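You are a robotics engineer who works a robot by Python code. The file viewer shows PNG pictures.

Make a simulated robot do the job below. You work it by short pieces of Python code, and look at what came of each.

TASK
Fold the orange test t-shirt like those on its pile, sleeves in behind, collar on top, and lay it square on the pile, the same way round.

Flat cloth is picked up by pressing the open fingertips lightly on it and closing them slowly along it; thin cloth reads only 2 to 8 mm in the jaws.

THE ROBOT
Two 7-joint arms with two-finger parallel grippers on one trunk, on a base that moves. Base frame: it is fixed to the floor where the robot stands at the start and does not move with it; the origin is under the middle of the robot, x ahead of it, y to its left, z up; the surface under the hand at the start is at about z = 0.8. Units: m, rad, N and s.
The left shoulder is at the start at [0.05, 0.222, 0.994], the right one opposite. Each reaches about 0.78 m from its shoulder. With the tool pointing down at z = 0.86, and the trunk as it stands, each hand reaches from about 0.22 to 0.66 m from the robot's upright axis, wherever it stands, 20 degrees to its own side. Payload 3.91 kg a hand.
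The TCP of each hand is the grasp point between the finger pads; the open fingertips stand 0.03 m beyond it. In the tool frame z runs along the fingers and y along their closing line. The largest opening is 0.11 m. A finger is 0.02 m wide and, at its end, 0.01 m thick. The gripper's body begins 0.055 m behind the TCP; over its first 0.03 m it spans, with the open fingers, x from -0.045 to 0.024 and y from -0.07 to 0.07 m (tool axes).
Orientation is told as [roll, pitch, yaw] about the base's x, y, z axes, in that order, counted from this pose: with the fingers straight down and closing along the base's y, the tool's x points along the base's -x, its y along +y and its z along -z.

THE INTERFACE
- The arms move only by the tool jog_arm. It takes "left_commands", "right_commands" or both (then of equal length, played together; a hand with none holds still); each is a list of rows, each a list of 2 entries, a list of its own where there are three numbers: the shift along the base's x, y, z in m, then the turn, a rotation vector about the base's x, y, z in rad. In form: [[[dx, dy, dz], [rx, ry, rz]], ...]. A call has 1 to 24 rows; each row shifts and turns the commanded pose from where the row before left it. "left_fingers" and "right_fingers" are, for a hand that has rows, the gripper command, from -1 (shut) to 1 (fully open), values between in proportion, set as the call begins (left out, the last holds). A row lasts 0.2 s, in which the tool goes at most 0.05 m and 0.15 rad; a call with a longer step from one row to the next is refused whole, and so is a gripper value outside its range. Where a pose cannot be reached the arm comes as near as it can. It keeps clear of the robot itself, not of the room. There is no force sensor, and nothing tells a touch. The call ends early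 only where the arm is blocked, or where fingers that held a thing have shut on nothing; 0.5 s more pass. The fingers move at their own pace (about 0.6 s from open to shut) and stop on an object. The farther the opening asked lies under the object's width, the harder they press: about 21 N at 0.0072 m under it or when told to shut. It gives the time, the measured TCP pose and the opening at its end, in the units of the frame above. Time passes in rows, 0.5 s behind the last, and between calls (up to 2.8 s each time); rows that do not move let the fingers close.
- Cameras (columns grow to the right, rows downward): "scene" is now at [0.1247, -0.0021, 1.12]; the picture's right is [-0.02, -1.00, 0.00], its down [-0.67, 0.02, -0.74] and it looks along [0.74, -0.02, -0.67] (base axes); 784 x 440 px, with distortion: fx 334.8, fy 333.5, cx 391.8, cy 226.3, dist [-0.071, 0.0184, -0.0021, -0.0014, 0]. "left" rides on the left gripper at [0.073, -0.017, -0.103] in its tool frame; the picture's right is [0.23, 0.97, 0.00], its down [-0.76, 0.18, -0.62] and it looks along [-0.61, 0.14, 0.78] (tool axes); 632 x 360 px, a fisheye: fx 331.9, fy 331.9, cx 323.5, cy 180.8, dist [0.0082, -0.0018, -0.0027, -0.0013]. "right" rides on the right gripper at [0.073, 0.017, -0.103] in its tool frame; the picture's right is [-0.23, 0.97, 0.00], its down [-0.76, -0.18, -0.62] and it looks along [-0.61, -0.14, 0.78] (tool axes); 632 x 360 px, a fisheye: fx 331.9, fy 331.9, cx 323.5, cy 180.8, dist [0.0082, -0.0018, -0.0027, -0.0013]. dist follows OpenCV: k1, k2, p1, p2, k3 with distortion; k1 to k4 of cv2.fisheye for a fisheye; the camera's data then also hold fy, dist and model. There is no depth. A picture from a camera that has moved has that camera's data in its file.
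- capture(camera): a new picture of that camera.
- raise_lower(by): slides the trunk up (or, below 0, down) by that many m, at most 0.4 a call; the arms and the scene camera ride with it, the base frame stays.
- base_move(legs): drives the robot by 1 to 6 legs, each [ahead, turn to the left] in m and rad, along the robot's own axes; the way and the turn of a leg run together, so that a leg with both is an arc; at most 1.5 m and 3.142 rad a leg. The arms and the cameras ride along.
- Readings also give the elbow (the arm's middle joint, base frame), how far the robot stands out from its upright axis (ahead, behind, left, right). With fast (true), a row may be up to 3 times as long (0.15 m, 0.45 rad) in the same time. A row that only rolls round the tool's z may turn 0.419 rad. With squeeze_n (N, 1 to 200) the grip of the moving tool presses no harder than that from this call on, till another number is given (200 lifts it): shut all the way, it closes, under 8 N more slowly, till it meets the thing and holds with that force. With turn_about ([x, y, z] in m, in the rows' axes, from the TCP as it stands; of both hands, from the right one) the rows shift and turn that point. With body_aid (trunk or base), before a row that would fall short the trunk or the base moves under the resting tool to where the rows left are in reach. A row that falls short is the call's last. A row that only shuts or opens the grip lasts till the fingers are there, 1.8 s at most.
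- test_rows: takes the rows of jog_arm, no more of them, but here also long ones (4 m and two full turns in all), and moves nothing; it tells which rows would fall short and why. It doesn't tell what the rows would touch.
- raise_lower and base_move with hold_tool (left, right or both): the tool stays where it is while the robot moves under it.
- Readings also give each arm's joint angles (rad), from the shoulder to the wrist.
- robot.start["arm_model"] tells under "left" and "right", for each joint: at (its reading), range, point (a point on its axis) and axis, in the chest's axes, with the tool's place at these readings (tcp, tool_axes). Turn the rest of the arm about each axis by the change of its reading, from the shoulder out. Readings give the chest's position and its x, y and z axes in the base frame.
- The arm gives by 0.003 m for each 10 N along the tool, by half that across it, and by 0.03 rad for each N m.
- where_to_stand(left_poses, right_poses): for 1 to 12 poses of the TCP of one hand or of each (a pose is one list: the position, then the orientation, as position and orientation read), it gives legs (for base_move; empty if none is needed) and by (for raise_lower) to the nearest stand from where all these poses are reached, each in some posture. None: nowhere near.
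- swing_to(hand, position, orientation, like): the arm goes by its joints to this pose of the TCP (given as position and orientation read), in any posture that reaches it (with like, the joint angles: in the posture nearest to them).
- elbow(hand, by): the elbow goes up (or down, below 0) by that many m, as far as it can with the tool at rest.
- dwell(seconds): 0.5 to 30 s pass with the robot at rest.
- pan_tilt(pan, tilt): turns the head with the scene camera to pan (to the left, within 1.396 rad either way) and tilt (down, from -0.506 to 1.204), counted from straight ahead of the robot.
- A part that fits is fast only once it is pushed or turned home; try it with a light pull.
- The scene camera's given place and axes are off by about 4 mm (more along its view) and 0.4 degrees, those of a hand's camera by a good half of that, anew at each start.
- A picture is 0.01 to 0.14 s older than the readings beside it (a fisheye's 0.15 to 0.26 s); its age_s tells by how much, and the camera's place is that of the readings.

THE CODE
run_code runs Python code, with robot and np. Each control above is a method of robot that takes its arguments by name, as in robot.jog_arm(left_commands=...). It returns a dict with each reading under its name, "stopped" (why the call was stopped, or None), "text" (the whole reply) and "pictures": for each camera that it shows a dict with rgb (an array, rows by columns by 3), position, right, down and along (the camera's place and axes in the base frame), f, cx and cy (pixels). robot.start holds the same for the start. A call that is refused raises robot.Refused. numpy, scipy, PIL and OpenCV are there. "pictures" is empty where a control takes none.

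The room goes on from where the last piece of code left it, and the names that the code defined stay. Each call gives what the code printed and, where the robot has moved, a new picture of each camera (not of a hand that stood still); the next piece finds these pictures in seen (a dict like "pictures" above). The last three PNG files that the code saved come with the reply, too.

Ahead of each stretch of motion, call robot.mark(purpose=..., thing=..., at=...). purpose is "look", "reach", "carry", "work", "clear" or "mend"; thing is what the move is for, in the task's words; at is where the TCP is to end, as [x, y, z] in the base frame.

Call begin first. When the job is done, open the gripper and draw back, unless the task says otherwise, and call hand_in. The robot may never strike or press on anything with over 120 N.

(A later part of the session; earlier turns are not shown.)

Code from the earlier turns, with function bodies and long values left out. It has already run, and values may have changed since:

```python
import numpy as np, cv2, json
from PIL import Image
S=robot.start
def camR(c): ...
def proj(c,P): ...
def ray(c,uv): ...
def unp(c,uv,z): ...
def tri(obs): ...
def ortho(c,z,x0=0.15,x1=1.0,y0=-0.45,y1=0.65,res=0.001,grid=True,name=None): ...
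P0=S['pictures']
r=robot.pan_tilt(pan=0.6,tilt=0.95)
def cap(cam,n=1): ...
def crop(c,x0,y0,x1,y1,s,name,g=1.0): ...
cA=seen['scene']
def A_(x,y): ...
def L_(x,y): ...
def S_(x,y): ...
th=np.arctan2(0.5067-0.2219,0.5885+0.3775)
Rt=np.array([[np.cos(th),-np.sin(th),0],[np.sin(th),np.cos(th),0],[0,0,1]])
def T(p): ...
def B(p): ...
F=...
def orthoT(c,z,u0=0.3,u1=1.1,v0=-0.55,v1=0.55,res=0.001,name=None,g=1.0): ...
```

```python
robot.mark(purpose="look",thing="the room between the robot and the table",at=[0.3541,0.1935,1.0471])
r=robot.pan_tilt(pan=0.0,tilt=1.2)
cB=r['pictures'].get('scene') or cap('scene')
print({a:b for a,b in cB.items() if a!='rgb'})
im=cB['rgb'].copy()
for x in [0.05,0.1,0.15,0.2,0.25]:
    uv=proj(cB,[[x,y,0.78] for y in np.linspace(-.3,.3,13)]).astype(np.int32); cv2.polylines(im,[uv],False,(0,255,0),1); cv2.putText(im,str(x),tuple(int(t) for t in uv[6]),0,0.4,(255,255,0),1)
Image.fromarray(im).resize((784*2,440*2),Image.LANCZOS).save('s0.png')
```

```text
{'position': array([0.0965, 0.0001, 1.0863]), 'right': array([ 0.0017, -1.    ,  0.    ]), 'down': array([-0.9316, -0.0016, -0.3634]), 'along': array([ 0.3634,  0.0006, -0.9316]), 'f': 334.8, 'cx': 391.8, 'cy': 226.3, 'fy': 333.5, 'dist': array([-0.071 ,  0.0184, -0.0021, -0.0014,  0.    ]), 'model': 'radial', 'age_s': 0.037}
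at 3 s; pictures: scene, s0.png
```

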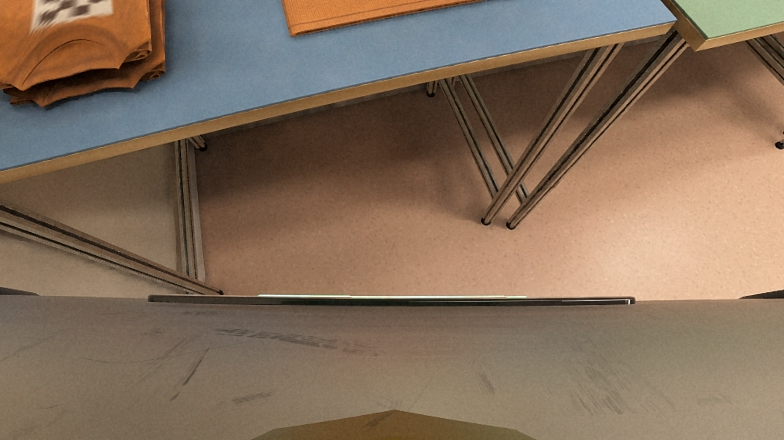

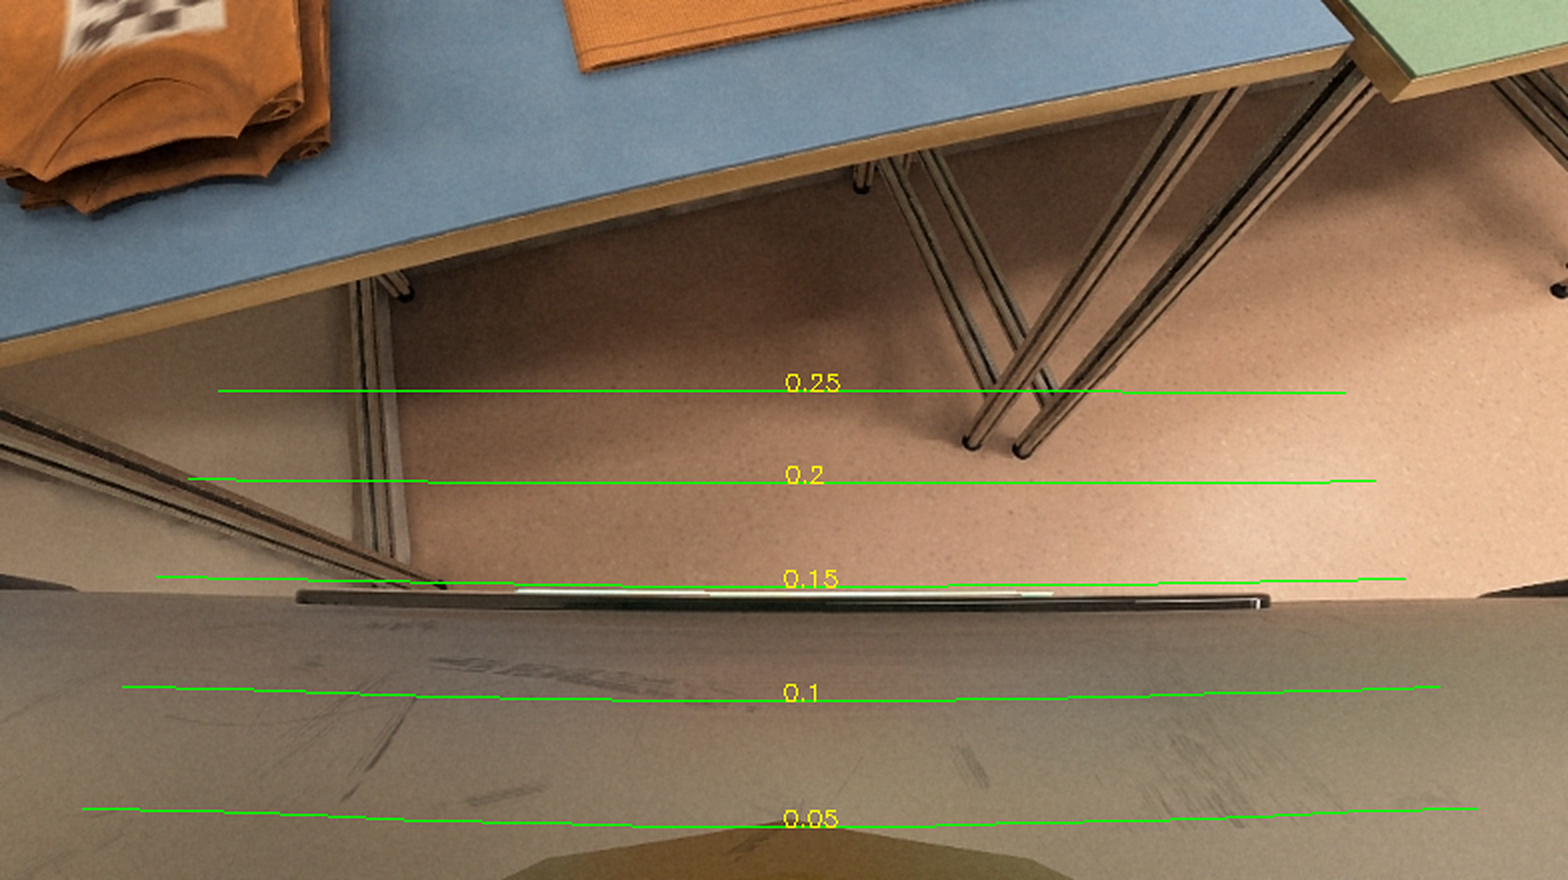

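```python
from scipy.spatial.transform import Rotation as Ro, Slerp
from scipy.optimize import least_squares
AM=S['arm_model']
R0=np.diag([-1.,1,-1])
def Rz(a): return Ro.from_rotvec([0,0,a]).as_matrix()
def Rx(a): return Ro.from_rotvec([a,0,0]).as_matrix()
def Ry(a): return Ro.from_rotvec([0,a,0]).as_matrix()
rad=np.radians
def rod(a,t):
    K=np.array([[0,-a[2],a[1]],[a[2],0,-a[0]],[-a[1],a[0],0]]);return np.eye(3)+np.sin(t)*K+(1-np.cos(t))*K@K
def fk(h,q):
    m=AM[h];R=np.eye(3);t=np.zeros(3);pts=[];axs=[]
    for i in range(7):
        a=np.array(m['axis'][i]);a=a/np.linalg.norm(a);p=np.array(m['point'][i])
        pts.append(R@p+t);axs.append(R@a)
        Ri=rod(a,q[i]-m['at'][i]); t=R@(p-Ri@p)+t; R=R@Ri
    return R@np.array(m['tcp'])+t, R@np.array(m['tool_axes']).T, np.array(pts), np.array(axs)
def ik(h,p,R,q0,n=60):
    m=AM[h];lo,hi=np.array(m['range']).T;q=np.array(q0,float)
    for it in range(n):
        pp,RR,pts,axs=fk(h,q)
        e=np.r_[p-pp,0.2*Ro.from_matrix(R@RR.T).as_rotvec()]
        J=np.r_[np.cross(axs,pp-pts).T,0.2*axs.T]
        mg=np.minimum(q-lo,hi-q)
        w=np.clip(mg/0.25,0.05,1)
        Jw=J*w; dq=w*(Jw.T@np.linalg.solve(Jw@Jw.T+1e-4*np.eye(6),e))
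        g=np.maximum(0,0.3-(q-lo))-np.maximum(0,0.3-(hi-q))
        dq+=0.3*(np.eye(7)-np.linalg.pinv(J)@J)@g
        dq*=min(1,0.3/max(1e-9,abs(dq).max())); q=np.clip(q+dq,lo,hi)
        if np.linalg.norm(e)<2e-4 and abs(dq).max()<2e-3: break
    return q,np.linalg.norm(e),pts
for h in ['left','right']:
    p=np.array(AM[h]['point']);print(np.linalg.norm(p[3]-p[1]),np.linalg.norm(p[5]-p[3]),np.linalg.norm(p[5]-p[1]), fk(h,np.zeros(7))[:3])
print(robot.test_rows(left_commands=[[[0.3,0,-0.22],[0,0,0]]],right_commands=[[[0,0,-0.1],[0,0,1.57]]]))
```

```text
0.2983150515813776 0.28867339676527176 0.3905688927705329 (array([ 0.0503,  0.2222, -0.7756]), array([[-1.    ,  0.    ,  0.0003],
       [ 0.    ,  1.    , -0.    ],
       [-0.0003, -0.    , -1.    ]]), array([[ 0.05  ,  0.1578,  0.    ],
       [ 0.05  ,  0.2222,  0.    ],
       [ 0.05  ,  0.2223, -0.0893],
       [ 0.0701,  0.2223, -0.2976],
       [ 0.0501,  0.2222, -0.3898],
       [ 0.0503,  0.2222, -0.5856],
       [ 0.0503,  0.2222, -0.6406]]))
0.29824463113357125 0.28867748440084484 0.48599836419477793 (array([ 0.05  , -0.2222, -0.7756]), array([[-1.,  0.,  0.],
       [ 0.,  1., -0.],
       [-0., -0., -1.]]), array([[ 0.05  , -0.1578,  0.    ],
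       [ 0.05  , -0.2222,  0.    ],
       [ 0.0499, -0.2222, -0.0893],
       [ 0.0699, -0.2223, -0.2976],
       [ 0.0499, -0.2222, -0.3897],
       [ 0.0499, -0.2222, -0.5856],
       [ 0.05  , -0.2223, -0.6406]]))
{'stopped': None, 'text': 'left hand would fall short: row 1 (row 1: the arm is stretched; short by 0.023 m and 0.0 rad; no clear posture reaches the last pose from here; it does with the base 0.1 m ahead and 0.0 to the left; it does with the tool turned by [0.367, -0.367, 0.0] rad about the base axes; with body_aid the robot looks for a place from which the rows are in reach)\nright hand would fall short: row 1 (row 1: joint 6, 7 at its end (1 is at the shoulder); short by 0.042 m and 0.681 rad; another posture of the arm reaches the last pose; with body_aid the robot looks for a place from which the rows are in reach)', 'left hand would fall short': 'row 1 (row 1: the arm is stretched; short by 0.023 m and 0.0 rad; no clear posture reaches the last pose from here; it does with the base 0.1 m ahead and 0.0 to the left; it does with the tool turned by [0.367, -0.367, 0.0] rad about the base axes; with body_aid the robot looks for a place from which the rows are in reach)', 'right hand would fall short': 'row 1 (row 1: joint 6, 7 at its end (1 is at the shoulder); short by 0.042 m and 0.681 rad; another posture of the arm reaches the last pose; with body_aid the robot looks for a place from which the rows are in reach)', 'pictures': {}}
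at 3 s; pictures: scene
```

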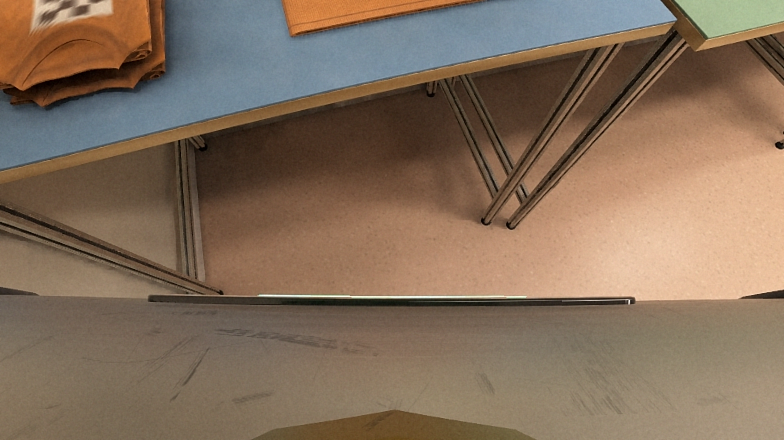

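```python
print('wall foot',T(unp(cA,[(275,322),(282,303),(345,192)],0.0)))
ZT=0.794
def pose(u,v,z,yaw=0,lean=(0,0)):
    # fingertip place in table axes; lean: the hand's back leans toward (+u,+v) by these degrees
    L=rad(np.array(lean,float)); Rl=Ro.from_rotvec([-L[1],L[0],0]).as_matrix()
    R=Rl@Rz(rad(yaw))@R0
    return np.array([u,v,z])-0.03*R[:,2],R
def chain(h,wps,q0=None,verbose=True):
    q=np.array(AM[h]['at'] if q0 is None else q0);prev=None;out=[]
    for name,(bu,bv,bh,cz),a in wps:
        cur=np.r_[bu,bv,bh,cz,a[0],a[1],a[2],a[3],a[4][0],a[4][1]]
        n=1 if prev is None else 10; worst=0
        for k in range(1,n+1):
            c=cur if prev is None else prev+(cur-prev)*k/n
            p,R=pose(c[4],c[5],c[6],c[7],c[8:10]);Rb=Rz(rad(c[2]));o=np.array([c[0],c[1],c[3]])
            q,e,pts=ik(h,Rb.T@(p-o),Rb.T@R,q);worst=max(worst,e)
        prev=cur
        if verbose: print('%-8s e%.3f'%(name,worst),np.round(q,2),'elb',np.round(Rb@pts[3]+o,2),'d%.3f'%np.linalg.norm(pts[5]-pts[1]))
    return q
b0=(0,0,-16.4,0.994);cz=1.06;b1=(0.21,-0.04,-28,cz);b2=(0.21,-0.04,0,cz);b3=(0.21,-0.04,25,cz)
sl=T(S['left_position']);sr=T(S['right_position'])
def planL(y,y3): return [('start',b0,(sl[0],sl[1],sl[2]-.03,-16.4,(0,0))),('g1',b1,(.885,-.087,ZT,y,(-8,0))),('lift',b1,(.82,-.05,ZT+.37,y+20,(-20,5))),('rot',b2,(.85,.05,ZT+.37,y+90,(-35,0))),('lay',b2,(.51,.05,ZT+.02,y+90,(-30,0))),('g2',b2,(.69,.05,ZT,y+90,(0,0))),('up2',b2,(.52,.05,ZT+.18,y+90,(0,0))),('lay2',b2,(.69,.05,ZT+.02,y+90,(30,0))),('g3',b2,(.68,-.14,ZT,y3,(0,0))),('up3',b2,(.62,-.14,ZT+.3,y3,(0,0))),('over',b3,(.45,.31,ZT+.29,y3+90,(0,0))),('lay3',b3,(.66,.31,.86,y3+90,(20,0)))]
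def planR(y,y3): return [('start',b0,(sr[0],sr[1],sr[2]-.03,-16.4,(0,0))),('g1',b1,(.487,-.087,ZT,y,(0,0))),('lift',b1,(.5,-.2,ZT+.37,y+20,(0,0))),('rot',b2,(.85,-.35,ZT+.37,y+90,(-35,0))),('lay',b2,(.51,-.35,ZT+.02,y+90,(-30,0))),('g2',b2,(.69,-.35,ZT,y+90,(0,0))),('up2',b2,(.52,-.35,ZT+.18,y+90,(0,0))),('lay2',b2,(.69,-.35,ZT+.02,y+90,(30,0))),('g3',b2,(.52,-.14,ZT,y3,(0,0))),('up3',b2,(.46,-.14,ZT+.3,y3,(0,0))),('over',b3,(.45,.15,ZT+.29,y3+90,(0,0))),('lay3',b3,(.66,.15,.86,y3+90,(20,0)))]
for y,y3 in [(0,0),(-180,-180)]:
    print('L',y,y3);chain('left',planL(y,y3))
for y,y3 in [(0,0),(-180,-180)]:
    print('R',y,y3);chain('right',planR(y,y3))
```

```text
wall foot [[0.3543 0.5074 0.    ]
 [0.4238 0.5177 0.    ]
 [0.9721 0.5051 0.    ]]
L 0 0
start    e0.000 [ 2.62  0.75 -2.05  1.82  2.33 -1.69  0.93] elb [0.28 0.35 1.19] d0.390
g1       e0.000 [ 1.76  0.43 -2.26  0.9   2.   -1.13  0.85] elb [0.65 0.1  1.1 ] d0.544
lift     e0.000 [ 2.51  0.52 -2.19  1.09  2.07 -1.6   1.23] elb [0.57 0.17 1.27] d0.522
rot      e0.000 [ 2.33  0.06 -2.17  0.75  2.13 -1.3   2.13] elb [0.48 0.18 1.26] d0.560
lay      e0.063 [ 2.92 -0.4  -2.57  2.51  2.85  0.22  2.57] elb [0.34 0.06 1.32] d0.219
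g2       e0.061 [ 1.82  0.36 -2.09  1.52  1.85 -1.17  2.61] elb [0.54 0.27 1.12] d0.452
up2      e0.000 [ 2.65  0.43 -2.22  2.12  2.43 -1.14  2.73] elb [0.4  0.29 1.3 ] d0.321
lay2     e0.000 [ 1.71  0.04 -2.28  0.76  2.47 -1.68  2.09] elb [0.56 0.18 1.09] d0.559
g3       e0.000 [ 1.67 -0.19 -1.91  1.01  1.85 -1.32  1.15] elb [0.55 0.11 1.08] d0.531
up3      e0.000 [ 2.28 -0.2  -1.74  0.89  2.3  -1.77  1.11] elb [0.48 0.1  1.24] d0.546
over     e0.000 [ 2.61  0.79 -2.07  1.78  2.29 -1.73  2.  ] elb [0.19 0.41 1.25] d0.399
lay3     e0.001 [ 1.63 -0.17 -2.3   0.14  2.25 -1.88  1.4 ] elb [0.45 0.25 1.06] d0.587
L -180 -180
start    e0.000 [ 2.62  0.75 -2.05  1.82  2.33 -1.69  0.93] elb [0.28 0.35 1.19] d0.390
g1       e0.000 [ 1.66  0.48 -1.98  0.9   1.76 -1.24 -2.25] elb [0.66 0.11 1.07] d0.545
lift     e0.000 [ 2.36  0.59 -1.87  1.09  1.84 -1.74 -1.86] elb [0.59 0.18 1.24] d0.522
rot      e0.000 [ 2.23  0.11 -1.86  0.75  1.81 -1.41 -0.96] elb [0.5  0.2  1.24] d0.560
lay      e0.020 [ 2.    0.27 -2.17  2.51  1.01 -1.33  0.81] elb [0.53 0.24 1.17] d0.219
g2       e0.000 [ 1.85  0.35 -2.12  1.52  1.88 -1.14 -0.54] elb [0.54 0.27 1.13] d0.452
up2      e0.000 [ 2.35  0.57 -1.89  2.12  2.19 -1.38 -0.19] elb [0.45 0.33 1.24] d0.321
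lay2     e0.000 [ 1.64  0.09 -2.06  0.76  2.27 -1.74 -0.99] elb [0.56 0.19 1.07] d0.559
g3       e0.000 [ 1.67 -0.19 -1.91  1.01  1.85 -1.32 -1.99] elb [0.55 0.11 1.08] d0.531
up3      e0.000 [ 2.27 -0.2  -1.74  0.89  2.3  -1.77 -2.04] elb [0.48 0.1  1.24] d0.546
over     e0.000 [ 2.61  0.79 -2.07  1.78  2.29 -1.73 -1.14] elb [0.19 0.41 1.25] d0.399
lay3     e0.001 [ 1.63 -0.17 -2.3   0.14  2.25 -1.88 -1.75] elb [0.45 0.25 1.06] d0.587
R 0 0
start    e0.000 [ 2.56  0.43 -2.17  1.33 -0.72  1.73 -2.45] elb [ 0.11 -0.38  1.22] d0.486
g1       e0.000 [ 1.93 -0.16 -1.98  1.86 -1.32  1.04 -1.75] elb [ 0.42 -0.33  1.16] d0.382
lift     e0.000 [ 2.52  0.19 -1.7   1.36 -0.67  1.82 -2.76] elb [ 0.29 -0.37  1.3 ] d0.481
rot      e0.193 [ 2.68  0.6  -2.57  1.67 -1.86  0.61 -3.  ] elb [ 0.39 -0.42  1.28] d0.423
lay      e0.144 [ 2.04  1.39 -2.55  2.51 -2.59  1.32 -3.  ] elb [ 0.32 -0.55  1.07] d0.219
g2       e0.127 [ 2.15  0.76 -2.57  1.98 -1.87  0.82 -3.  ] elb [ 0.46 -0.46  1.17] d0.354
up2      e0.139 [ 1.43  1.15 -0.82  2.31 -1.21  2.01 -3.  ] elb [ 0.4  -0.53  1.05] d0.272
lay2     e0.216 [ 1.26  0.77 -1.19  1.47 -1.55  1.99 -3.  ] elb [ 0.48 -0.46  1.  ] d0.461
g3       e0.171 [ 1.52  0.65 -1.7   2.24 -1.7   1.47 -1.54] elb [ 0.51 -0.43  1.05] d0.291
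up3      e0.000 [ 2.42  0.62 -1.51  2.02 -0.7   1.74 -1.64] elb [ 0.43 -0.42  1.25] d0.346
over     e0.000 [ 2.23  0.03 -1.44  1.51 -0.91  1.74 -2.7 ] elb [ 0.56 -0.11  1.24] d0.455
lay3     e0.076 [ 1.45  0.28 -1.35  1.18 -1.4   1.73 -3.  ] elb [ 0.63 -0.15  0.99] d0.510
R -180 -180
start    e0.000 [ 2.56  0.43 -2.17  1.33 -0.72  1.73 -2.45] elb [ 0.11 -0.38  1.22] d0.486
g1       e0.000 [ 1.96 -0.17 -2.    1.86 -1.3   1.01  1.38] elb [ 0.42 -0.33  1.16] d0.382
lift     e0.000 [ 2.63  0.17 -1.86  1.36 -0.55  1.75  0.29] elb [ 0.27 -0.36  1.32] d0.481
rot      e0.000 [ 2.28  0.54 -1.98  0.84 -1.26  1.37 -1.32] elb [ 0.46 -0.4   1.23] d0.551
lay      e0.050 [ 1.97  1.88 -2.22  2.51 -2.19  1.17 -0.74] elb [ 0.2  -0.55  1.02] d0.219
g2       e0.025 [ 1.84  0.91 -2.1   1.58 -1.4   1.25 -0.98] elb [ 0.45 -0.49  1.1 ] d0.441
up2      e0.000 [ 2.55  1.32 -2.13  2.18 -1.16  1.77 -0.73] elb [ 0.32 -0.55  1.13] d0.305
lay2     e0.000 [ 1.73  0.5  -2.25  0.85 -0.94  1.75 -1.37] elb [ 0.53 -0.39  1.09] d0.550
g3       e0.000 [ 2.09  0.43 -2.28  2.24 -1.45  0.93  1.6 ] elb [ 0.51 -0.37  1.19] d0.291
up3      e0.000 [ 2.65  0.61 -1.77  2.02 -0.6   1.62  1.34] elb [ 0.38 -0.42  1.28] d0.346
over     e0.000 [ 2.33  0.04 -1.55  1.51 -0.82  1.66  0.38] elb [ 0.54 -0.12  1.26] d0.455
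lay3     e0.000 [ 1.7   0.14 -1.81  0.98 -1.01  1.57 -0.34] elb [ 0.63 -0.12  1.09] d0.535
at 3 s; pictures: none, as the robot has not moved
```

```python
def Rof(o): return Ro.from_euler('xyz',o).as_matrix()@R0
CMD={};LAST={}
def upd(r):
    LAST.update({k:v for k,v in r.items() if k!='pictures'})
def meas(h): return np.array(LAST[h+'_position'],float),Rof(LAST[h+'_orientation'])
def sync():
    for h in ['left','right']: CMD[h]=meas(h)
upd(S);upd(r);sync()
def PB(x,y,z,yaw=0,lean=(0,0)): return pose(x,y,z,yaw,lean)      # fingertip in base axes -> TCP pose
def PT(u,v,z,yaw=0,lean=(0,0)):
    p,R=pose(u,v,z,yaw,lean); return B(p),Rt@R
def tip(P): return P[0]+0.03*P[1][:,2]
def interp(a,b,n):
    w=Ro.from_matrix(b[1]@a[1].T).as_rotvec()
    return [(a[0]+(b[0]-a[0])*k/n,Ro.from_rotvec(w*k/n).as_matrix()@a[1]) for k in range(1,n+1)]
def nsteps(a,b,ds=0.045,dr=0.14):
    return int(max(1,np.ceil(max(np.linalg.norm(b[0]-a[0])/ds,np.linalg.norm(Ro.from_matrix(b[1]@a[1].T).as_rotvec())/dr))))
def path(L=None,Rr=None,ds=0.045,dr=0.14):
    W={h:w for h,w in [('left',L),('right',Rr)] if w is not None};out={h:[] for h in W};cur={h:CMD[h] for h in W}
    for i in range(len(list(W.values())[0])):
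        n=max(nsteps(cur[h],W[h][i],ds,dr) for h in W)
        for h in W: out[h]+=interp(cur[h],W[h][i],n);cur[h]=W[h][i]
    return out
def rows(h,ps,start=None):
    a=start or CMD[h];o=[]
    for b in ps: o.append([(b[0]-a[0]).tolist(),Ro.from_matrix(b[1]@a[1].T).as_rotvec().tolist()]);a=b
    return o
def test(pp):
    r=robot.test_rows(**{h+'_commands':rows(h,ps) for h,ps in pp.items()});print(len(list(pp.values())[0]),'rows:',r['text'])
def show():
    for h in ['left','right']:
        m=meas(h);print(h,'tip',tip(m),'tipT',T(tip(m)),'err',(m[0]-CMD[h][0])*1000,'rot%.3f'%np.linalg.norm(Ro.from_matrix(m[1]@CMD[h][1].T).as_rotvec()),'open',LAST[h+'_opening'],'\n   q',LAST[h+'_joint angles'],'elbT',T(LAST[h+'_elbow']))
    print('t',LAST['time'],'base',LAST['robot x, y, heading'],'chest',LAST['chest position'],'out',LAST['stands out'],'stopped',LAST['stopped'])
def fg(o): return float(np.clip(2*o/0.11-1,-1,1))
def go(pp,lf=None,rf=None,quiet=False,**kw):
    a={h+'_commands':rows(h,ps) for h,ps in pp.items()}
    if lf is not None:a['left_fingers']=fg(lf)
    if rf is not None:a['right_fingers']=fg(rf)
    r=robot.jog_arm(**a,**kw);upd(r)
    for h,ps in pp.items(): CMD[h]=ps[-1]
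    if r['stopped'] or 'short' in r['text']: print(r['text'])
    if not quiet: show()
    return r
# stand for the first pinch
bx,by,bh=0.2235,-0.0224,-0.2
def rel(P): return Rz(bh).T@(P[0]-np.array([bx,by,0])),Rz(bh).T@P[1]
gL=rel(PT(0.878,-0.087,0.92,-180,(-6,0)));gR=rel(PT(0.487,-0.087,0.92,-180))
def spin(a,b,n,sgn=-1):
    ya=Ro.from_matrix(a[1]@R0).as_euler('xyz');yb=Ro.from_matrix(b[1]@R0).as_euler('xyz')
    if sgn*(yb[2]-ya[2])<0: yb[2]+=sgn*2*np.pi
    o=[]
    for k in range(1,n+1):
        s=k/n;sp=s*s*(3-2*s);o.append((a[0]+(b[0]-a[0])*sp,Rof(ya+(yb-ya)*s)))
    return o
pp={'left':spin(CMD['left'],gL,19),'right':spin(CMD['right'],gR,19)}
print(gL[0],gR[0]);test(pp)
pp2={h:pp[h]+[(pp[h][-1][0]+[0,0,-0.13],pp[h][-1][1])] for h in pp};test(pp2)
```

```text
[0.5905 0.3098 0.9498] [0.2476 0.1284 0.95  ]
19 rows: right hand would fall short: row 13, 14, 15, 16, 17, 18, 19 (row 13: the arm would meet the robot's body; short by 0.018 m and 0.087 rad; another posture of the arm reaches the last pose; with body_aid the robot looks for a place from which the rows are in reach)
20 rows: right hand would fall short: row 13, 14, 15, 16, 17, 18, 19, 20 (row 13: the arm would meet the robot's body; short by 0.018 m and 0.087 rad; another posture of the arm reaches the last pose; with body_aid the robot looks for a place from which the rows are in reach)
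at 3 s; pictures: scene
```

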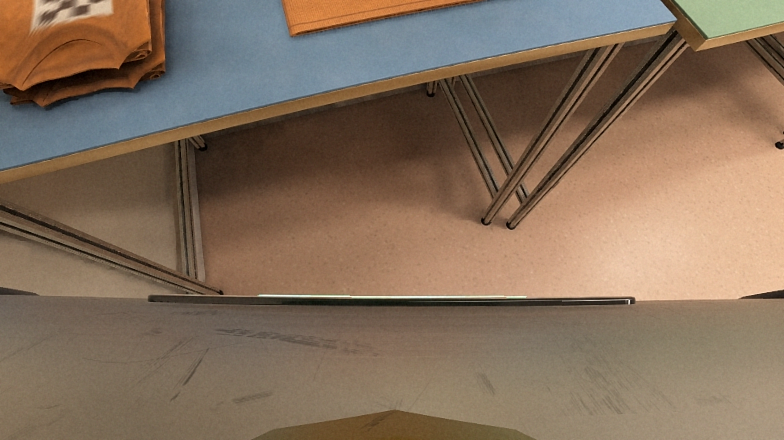

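```python
for (xn,yn,phi) in [(0.28,0.06,28),(0.30,0.02,25),(0.31,0.06,40),(0.28,0.09,33),(0.30,0.08,35),(0.29,0.0,16)]:
  for zz in [0.92,0.86]:
    gR=PB(xn,yn,zz,-180+phi);gL=PB(xn+0.391*np.cos(rad(phi)),yn+0.391*np.sin(rad(phi)),zz,-180+phi,(-8,-3))
    pp={'left':spin(CMD['left'],gL,19),'right':spin(CMD['right'],gR,19)}
    pp2={h:pp[h]+[(pp[h][-1][0]+[0,0,0.79-zz],pp[h][-1][1])] for h in pp};print(xn,yn,phi,zz,end=' ');test(pp2)
```

```text
0.28 0.06 28 0.92 20 rows: right hand would fall short: row 15, 17, 18, 19 (row 15: the arm would meet the robot's body; short by 0.008 m and 0.07 rad; another posture of the arm reaches the last pose; with body_aid the robot looks for a place from which the rows are in reach)
0.28 0.06 28 0.86 20 rows: every row is in reach
0.3 0.02 25 0.92 20 rows: left hand would fall short: row 17, 18, 19 (row 17: the arm is stretched; short by 0.009 m and 0.087 rad; another posture of the arm reaches the last pose; with body_aid the robot looks for a place from which the rows are in reach)
0.3 0.02 25 0.86 20 rows: every row is in reach
0.31 0.06 40 0.92 20 rows: every row is in reach
0.31 0.06 40 0.86 20 rows: every row is in reach
0.28 0.09 33 0.92 20 rows: right hand would fall short: row 15 (row 15: the arm would meet the robot's body; short by 0.008 m and 0.052 rad; another posture of the arm reaches the last pose; with body_aid the robot looks for a place from which the rows are in reach)
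0.28 0.09 33 0.86 20 rows: every row is in reach
0.3 0.08 35 0.92 20 rows: right hand would fall short: row 18 (row 18: the arm would meet the robot's body; short by 0.004 m and 0.07 rad; another posture of the arm reaches the last pose; with body_aid the robot looks for a place from which the rows are in reach)
0.3 0.08 35 0.86 20 rows: every row is in reach
0.29 0.0 16 0.92 20 rows: left hand would fall short: row 15, 16, 17, 18, 19, 20 (row 15: the arm is stretched; short by 0.016 m and 0.122 rad; no clear posture reaches the last pose from here; it does with the base 0.1 m ahead and 0.0 to the left; it does with the tool turned by [0.14, -0.506, 0.0] rad about the base axes; with body_aid the robot looks for a place from which the rows are in reach)
right hand would fall short: row 16 (row 16: the arm would meet the robot's body; short by 0.004 m and 0.052 rad; another posture of the arm reaches the last pose; with body_aid the robot looks for a place from which the rows are in reach)
0.29 0.0 16 0.86 20 rows: left hand would fall short: row 16, 17, 18, 19, 20 (row 16: the arm is stretched; short by 0.015 m and 0.122 rad; no clear posture reaches the last pose from here; it does with the base 0.1 m ahead and 0.0 to the left; it does with the tool turned by [0.14, -0.506, 0.0] rad about the base axes; with body_aid the robot looks for a place from which the rows are in reach)
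at 3 s; pictures: scene
```

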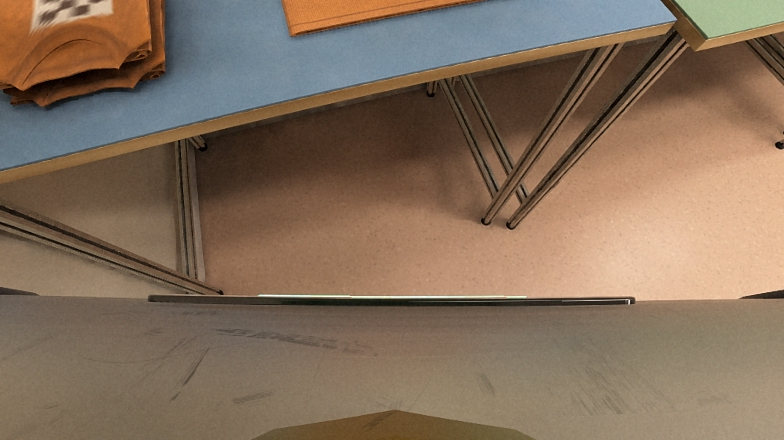

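```python
dz=0.15;z0=ZT-dz
def both(xc,yc,z,ang,lean,half=0.1955,yaw=None):
    d=np.array([np.cos(rad(ang)),np.sin(rad(ang))])*half
    y=ang-180 if yaw is None else yaw
    return PB(xc+d[0],yc+d[1],z,y,lean),PB(xc-d[0],yc-d[1],z,y,lean)
gR=PB(.274,.081,z0+.12,-152);gL=PB(.619,.265,z0+.12,-152,(-6,-3))
pp={'left':spin(CMD['left'],gL,6),'right':spin(CMD['right'],gR,6)}
seq=[(PB(.619,.265,z0,-152,(-6,-3)),PB(.274,.081,z0,-152)),both(.44,.13,z0+.12,35,(-5,0)),both(.48,.08,z0+.3,55,(-15,0)),both(.58,.06,z0+.39,75,(-30,0)),both(.70,.06,z0+.38,90,(-38,0)),both(.52,.06,z0+.19,90,(-35,0)),both(.345,.06,z0+.015,90,(-25,0)),both(.33,.06,z0+.08,90,(-15,0)),both(.525,.06,z0+.06,90,(0,0)),both(.525,.06,z0,90,(0,0)),both(.46,.06,z0+.15,90,(0,0)),both(.35,.06,z0+.18,90,(0,0)),both(.44,.06,z0+.09,90,(15,0)),both(.525,.06,z0+.015,90,(22,0)),both(.545,.06,z0+.07,90,(15,0)),(PB(.51,.055,z0+.06,-180,(10,0)),PB(.36,.055,z0+.06,-180,(-10,0))),(PB(.51,.055,z0,-180,(10,0)),PB(.36,.055,z0,-180,(-10,0)))]
for a,b in seq: pp['left'].append(a);pp['right'].append(b)
test(pp)
```

```text
23 rows: every row is in reach
at 3 s; pictures: scene
```

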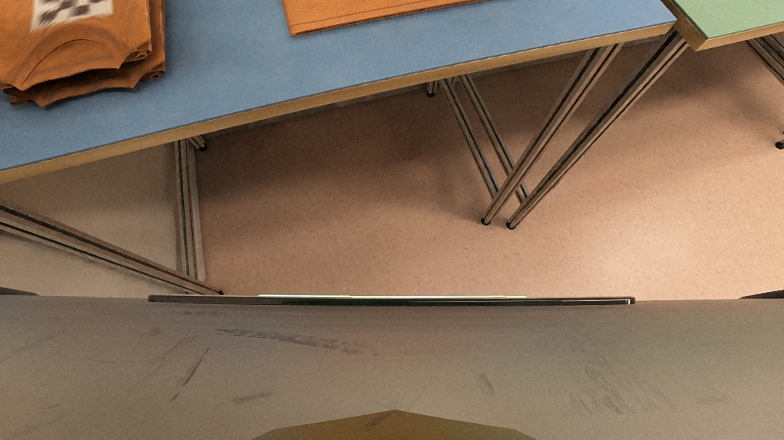

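```python
robot.mark(purpose="reach",thing="the orange test t-shirt",at=PT(0.878,-0.087,0.794,-180)[0].tolist())
r=robot.raise_lower(by=0.15,hold_tool="both");upd(r);sync();show()
r=robot.pan_tilt(pan=0.1,tilt=0.85);upd(r)
cC=cap('scene',3);print({a:b for a,b in cC.items() if a!='rgb'})
orthoT(cC,0.798,name='o0.png');
```

```text
left tip [0.3538 0.1937 1.0161] tipT [0.3941 0.0857 1.0161] err [0. 0. 0.] rot0.000 open 0.11 
   q [2.416, 0.829, -2.217, 2.129, 2.051, -1.335, 1.059] elbT [0.3137 0.3568 1.294 ]
right tip [ 0.4374 -0.16    1.0596] tipT [ 0.3743 -0.2771  1.0596] err [0. 0. 0.] rot0.000 open 0.11 
   q [2.419, 0.525, -2.279, 1.705, -0.876, 1.34, -2.313] elbT [ 0.1242 -0.4098  1.334 ]
t 5.7 base [-0.0019, -0.0023, -0.003] chest [-0.0, -0.0, 1.1434] out [0.49, 0.29, 0.5, 0.43] stopped None
{'position': array([0.1187, 0.0078, 1.2599]), 'right': array([ 0.0993, -0.9951,  0.    ]), 'down': array([-0.7467, -0.0745, -0.661 ]), 'along': array([ 0.6577,  0.0656, -0.7504]), 'f': 334.8, 'cx': 391.8, 'cy': 226.3, 'fy': 333.5, 'dist': array([-0.071 ,  0.0184, -0.0021, -0.0014,  0.    ]), 'model': 'radial', 'age_s': 0.027}
at 7 s; pictures: scene, o0.png
```

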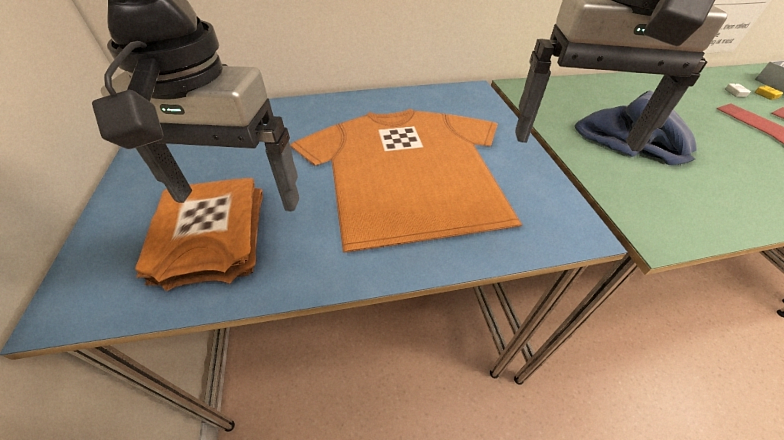

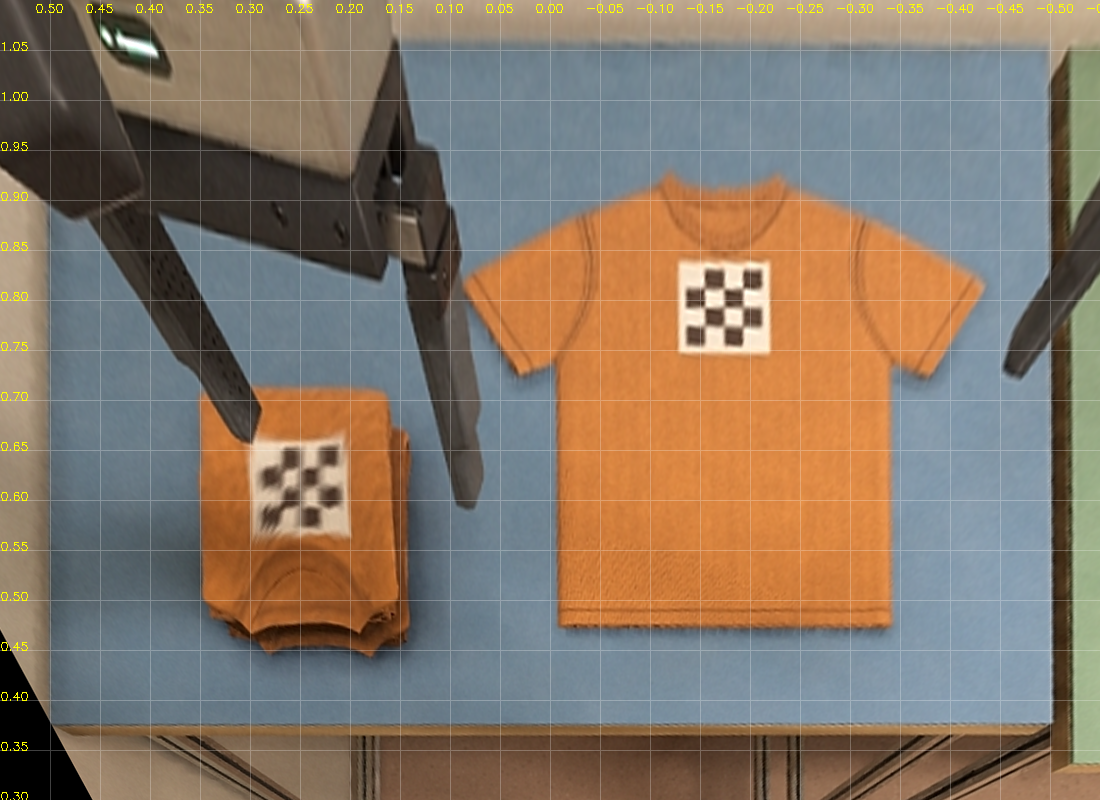

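```python
gR=PB(.274,.081,0.915,-152);gL=PB(.619,.265,0.915,-152,(-6,-3))
pp={'left':spin(CMD['left'],gL,19),'right':spin(CMD['right'],gR,19)}
t=robot.test_rows(**{h+'_commands':rows(h,ps) for h,ps in pp.items()});print(t['text'])
if 'every row' in t['text']:
    r=go(pp,lf=0.055,rf=0.055)
```

```text
every row is in reach
left tip [0.6195 0.2647 0.9166] tipT [0.669  0.0787 0.9166] err [ 0.4344 -0.4328  1.6054] rot0.006 open 0.0546 
   q [1.71, 0.459, -1.951, 0.874, 1.782, -1.335, -2.272] elbT [0.4051 0.2319 1.175 ]
right tip [0.2739 0.0807 0.9157] tipT [ 0.2855 -0.      0.9157] err [-0.1 -0.2  0.7] rot0.004 open 0.0552 
   q [2.409, -0.305, -2.18, 1.881, -0.698, 0.716, 1.005] elbT [ 0.2019 -0.1815  1.343 ]
t 11.1 base [-0.0019, -0.0023, -0.003] chest [-0.0001, 0.0001, 1.1436] out [0.69, 0.29, 0.41, 0.29] stopped None
at 11 s; pictures: scene, right, left
```

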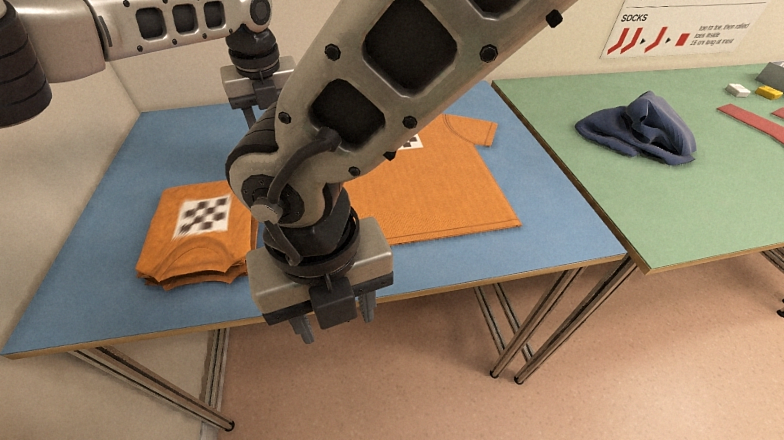

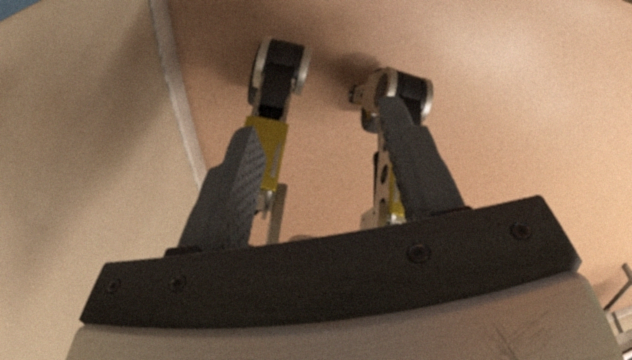

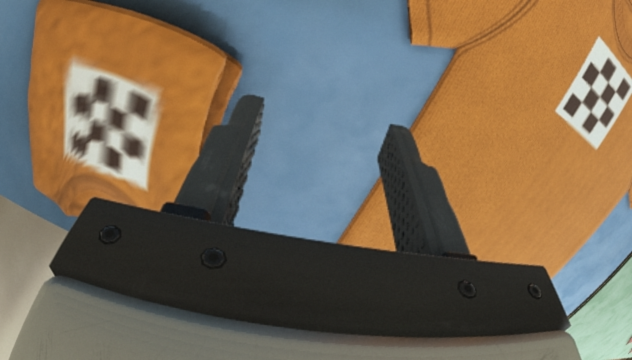

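```python
c=seen['right'];im=cv2.resize(c['rgb'],None,fx=2,fy=2,interpolation=cv2.INTER_CUBIC);im=(255*(im/255.)**0.7).astype(np.uint8)
bt=np.array([0.207,-0.03,0]);hh=rad(-28)
for z,col in [(0.795,(0,255,0)),(0.765,(0,255,255))]:
    P=[Rz(hh).T@(np.array([0.378,v,z])-bt) for v in np.linspace(-.4,.4,30)]
    cv2.polylines(im,[(proj(c,P)*2).astype(np.int32)],False,col,1)
for x in [0.05,0.1,0.15]:
    uv=(proj(c,[[x,y,0.78] for y in np.linspace(-.2,.2,9)])*2).astype(np.int32); cv2.polylines(im,[uv],False,(255,0,0),1); cv2.putText(im,str(x),tuple(int(t) for t in uv[4]),0,0.5,(255,255,0),1)
Image.fromarray(im).save('a.png')
for z in [0.1,0.3,0.4,0.5,0.6,0.7,0.78]: print(z,unp(c,[(283,42),(405,72),(300,237)],z)[:,:2].ravel())
```

```text
0.1 [ 0.0799  0.1486  0.085  -0.2253 -0.707  -0.072 ]
0.3 [ 0.1361  0.1382  0.1401 -0.1568 -0.4847 -0.0358]
0.4 [ 0.1642  0.1331  0.1677 -0.1225 -0.3736 -0.0177]
0.5 [ 0.1923  0.1279  0.1953 -0.0882 -0.2625  0.0004]
0.6 [ 0.2204  0.1227  0.2228 -0.0539 -0.1513  0.0185]
0.7 [ 0.2485  0.1175  0.2504 -0.0197 -0.0402  0.0366]
0.78 [0.271  0.1134 0.2724 0.0078 0.0488 0.0511]
at 11 s; pictures: a.png
```

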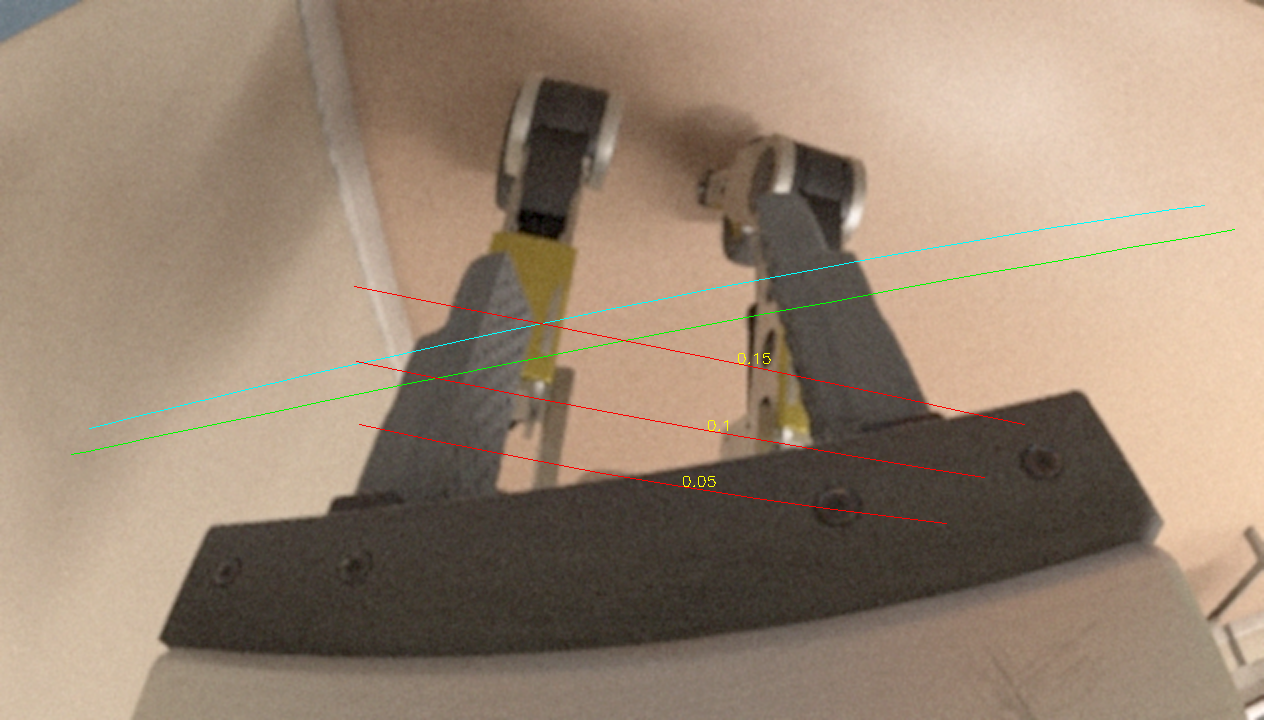

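```python
def drive(legs,**kw):
    r=robot.base_move(legs=legs,**kw);upd(r);sync();print(r['text'] if r['stopped'] else '');show();return r
r=drive([[0.106,0.385],[0.106,-0.587]])
print(LAST['chest axes'])
```

```text
left tip [0.8679 0.1617 0.9165] tipT [ 0.8782 -0.0903  0.9165] err [0. 0. 0.] rot0.000 open 0.0546 
   q [1.709, 0.463, -1.946, 0.88, 1.778, -1.335, -2.267] elbT [0.6529 0.114  1.175 ]
right tip [0.4925 0.0528 0.9157] tipT [ 0.4873 -0.0886  0.9157] err [0. 0. 0.] rot0.000 open 0.0552 
   q [2.302, -0.241, -2.117, 1.881, -0.88, 0.803, 1.131] elbT [ 0.3805 -0.2759  1.327 ]
t 15.2 base [0.2077, 0.0276, -0.209] chest [0.2077, 0.0304, 1.1444] out [0.68, 0.29, 0.41, 0.29] stopped None
[[0.9784, -0.2065, 0.0003], [0.2065, 0.9784, -0.0003], [-0.0003, 0.0003, 1.0]]
at 15 s; pictures: scene, right, left
```

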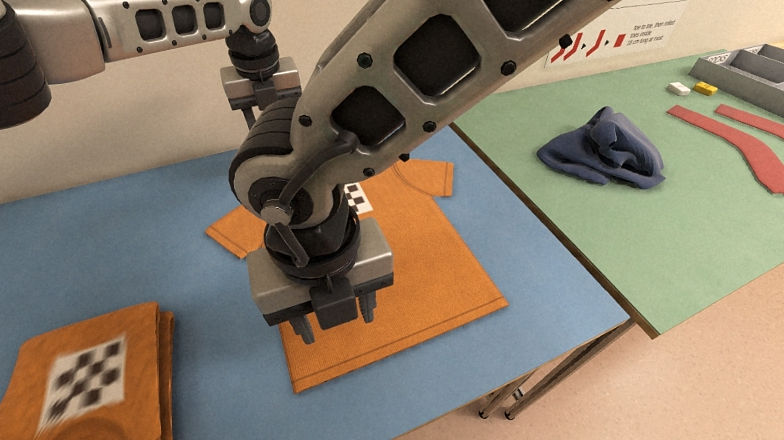

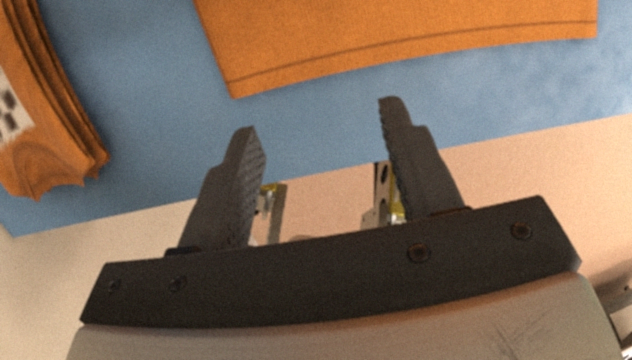

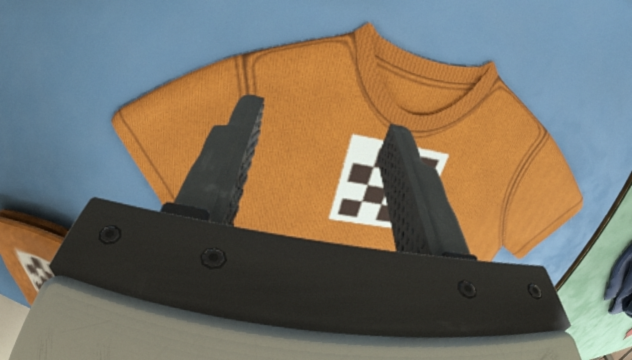

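```python
l1=cap('left',3);r1=cap('right',3);s1=cap('scene',2)
orthoT(l1,0.799,0.70,0.96,-0.3,0.12,0.0004,'o0.png');orthoT(r1,0.797,0.36,0.56,-0.37,0.05,0.0004,'o1.png');
def corners(c,z,uv0):
    g=cv2.cvtColor(c['rgb'],cv2.COLOR_RGB2GRAY).astype(np.float32)
    p=proj(c,B([list(x)+[z] for x in uv0])).astype(np.float32).reshape(-1,1,2)
    return cv2.cornerSubPix(g,p,(3,3),(-1,-1),(3,50,0.01)).reshape(-1,2)
uv0=[(0.8115,-0.155),(0.7925,-0.155),(0.7735,-0.155)]
obs=[(c,corners(c,0.798,uv0)) for c in [l1,cC,cA,P0['scene']]]
for i in range(3):
    p,e=tri([(c,k[i]) for c,k in obs]);print(T(p),e)
crop(r1,150,20,420,170,5,'a.png')
```

```text
[ 0.8111 -0.1558  0.797 ] [array([0.5, 0. ]), array([0.6, 0.6]), array([-0.8, -0.1]), array([-0.3, -0.6])]
[ 0.794  -0.1565  0.796 ] [array([-0. , -0.1]), array([0.7, 0.3]), array([-0.7,  0.1]), array([-0.2, -0.6])]
[ 0.7731 -0.1551  0.8003] [array([-0.3,  0.2]), array([ 0.2, -0.5]), array([-0.6, -1.8]), array([1.1, 1.8])]
at 15 s; pictures: o0.png, o1.png, a.png
```

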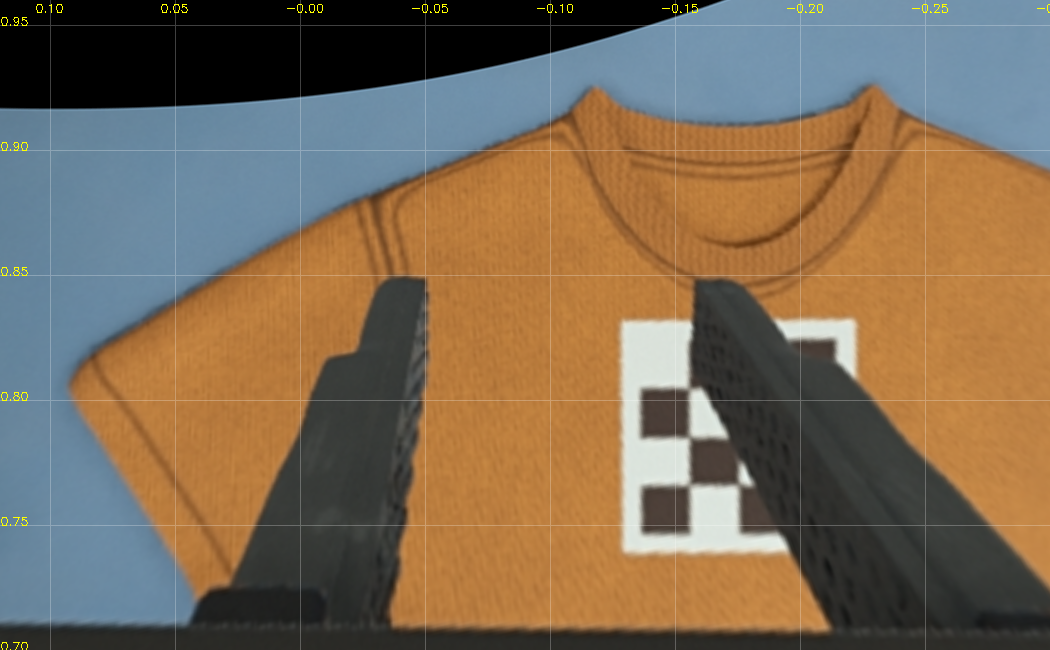

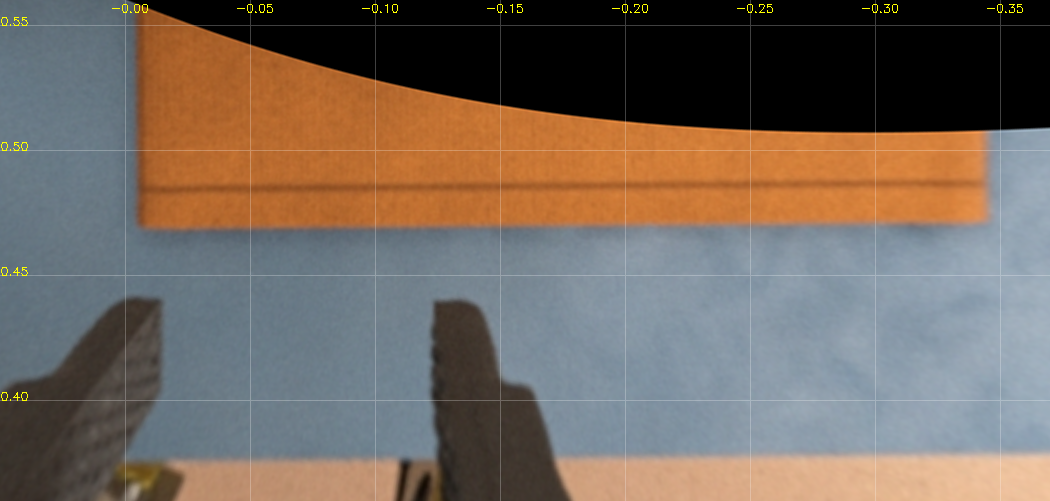

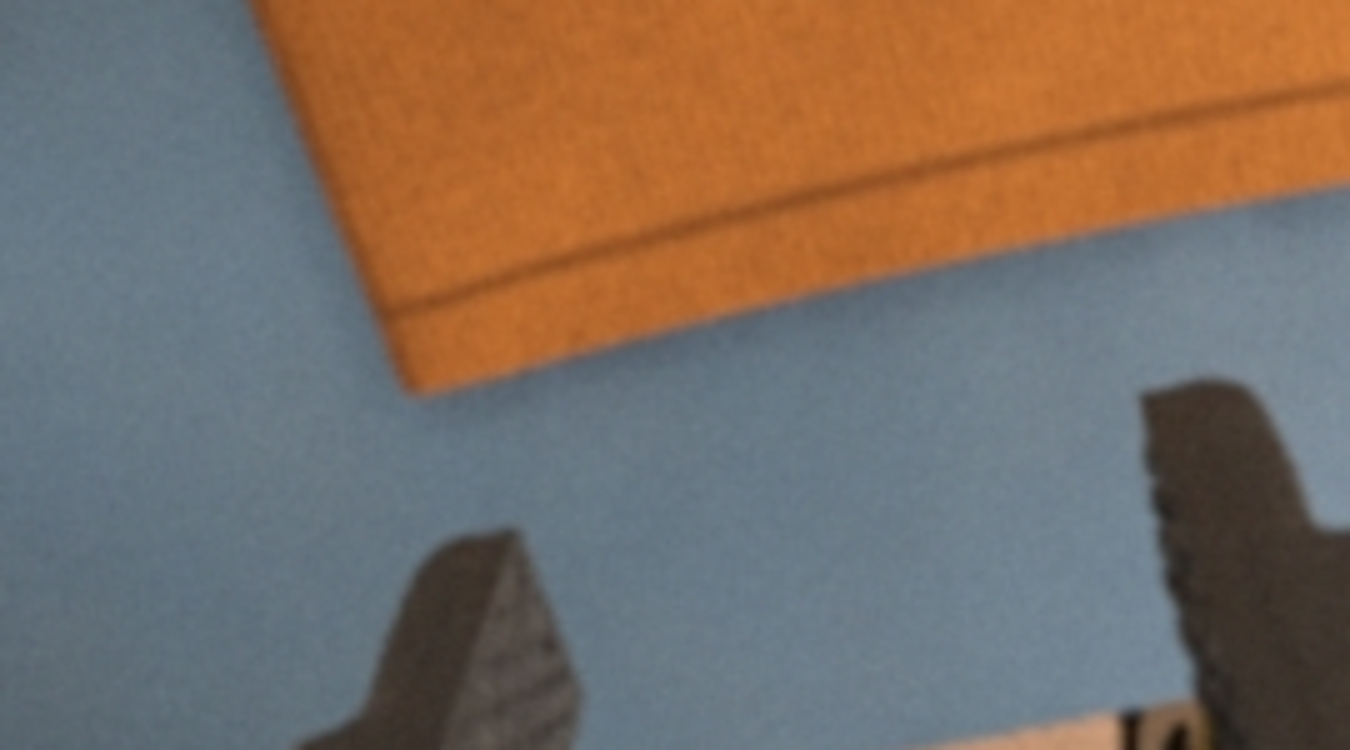

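```python
pp=path([PT(0.882,-0.085,0.835,-180,(-5,0))],[PT(0.486,-0.085,0.835,-180)],ds=0.03)
test(pp);r=go(pp)
l2=cap('left',3);r2=cap('right',3)
def ozT(c,z,box,res=0.0005):
    c=dict(c)
    for k in ['position','right','down','along']: c[k]=T(c[k])
    return ortho(c,z,*box,res,False)
for z in np.arange(0.79,0.815,0.003):
    a=ozT(l1,z,(0.86,0.93,-0.25,-0.02));b=ozT(l2,z,(0.86,0.93,-0.25,-0.02))
    a2=ozT(r1,z,(0.455,0.51,-0.04,0.02));b2=ozT(r2,z,(0.455,0.51,-0.04,0.02))
orthoT(l2,0.80,0.78,0.96,-0.3,0.12,0.0004,'o0.png');orthoT(r2,0.80,0.36,0.56,-0.37,0.05,0.0004,'o1.png');
```

```text
3 rows: every row is in reach
left tip [0.8701 0.1673 0.8356] tipT [ 0.8819 -0.0855  0.8356] err [ 0.0724 -0.5508  0.6142] rot0.003 open 0.0546 
   q [1.539, 0.405, -1.951, 0.728, 1.785, -1.23, -2.335] elbT [0.6519 0.0966 1.129 ]
right tip [0.4907 0.056  0.8349] tipT [ 0.4865 -0.085   0.8349] err [ 0.6005  0.1946 -0.1   ] rot0.004 open 0.0552 
   q [1.97, -0.265, -2.164, 1.829, -1.278, 0.831, 1.36] elbT [ 0.4245 -0.293   1.245 ]
t 16.2 base [0.2079, 0.0276, -0.209] chest [0.2079, 0.0302, 1.1451] out [0.69, 0.29, 0.39, 0.29] stopped None
at 16 s; pictures: scene, right, left, o0.png, o1.png
```

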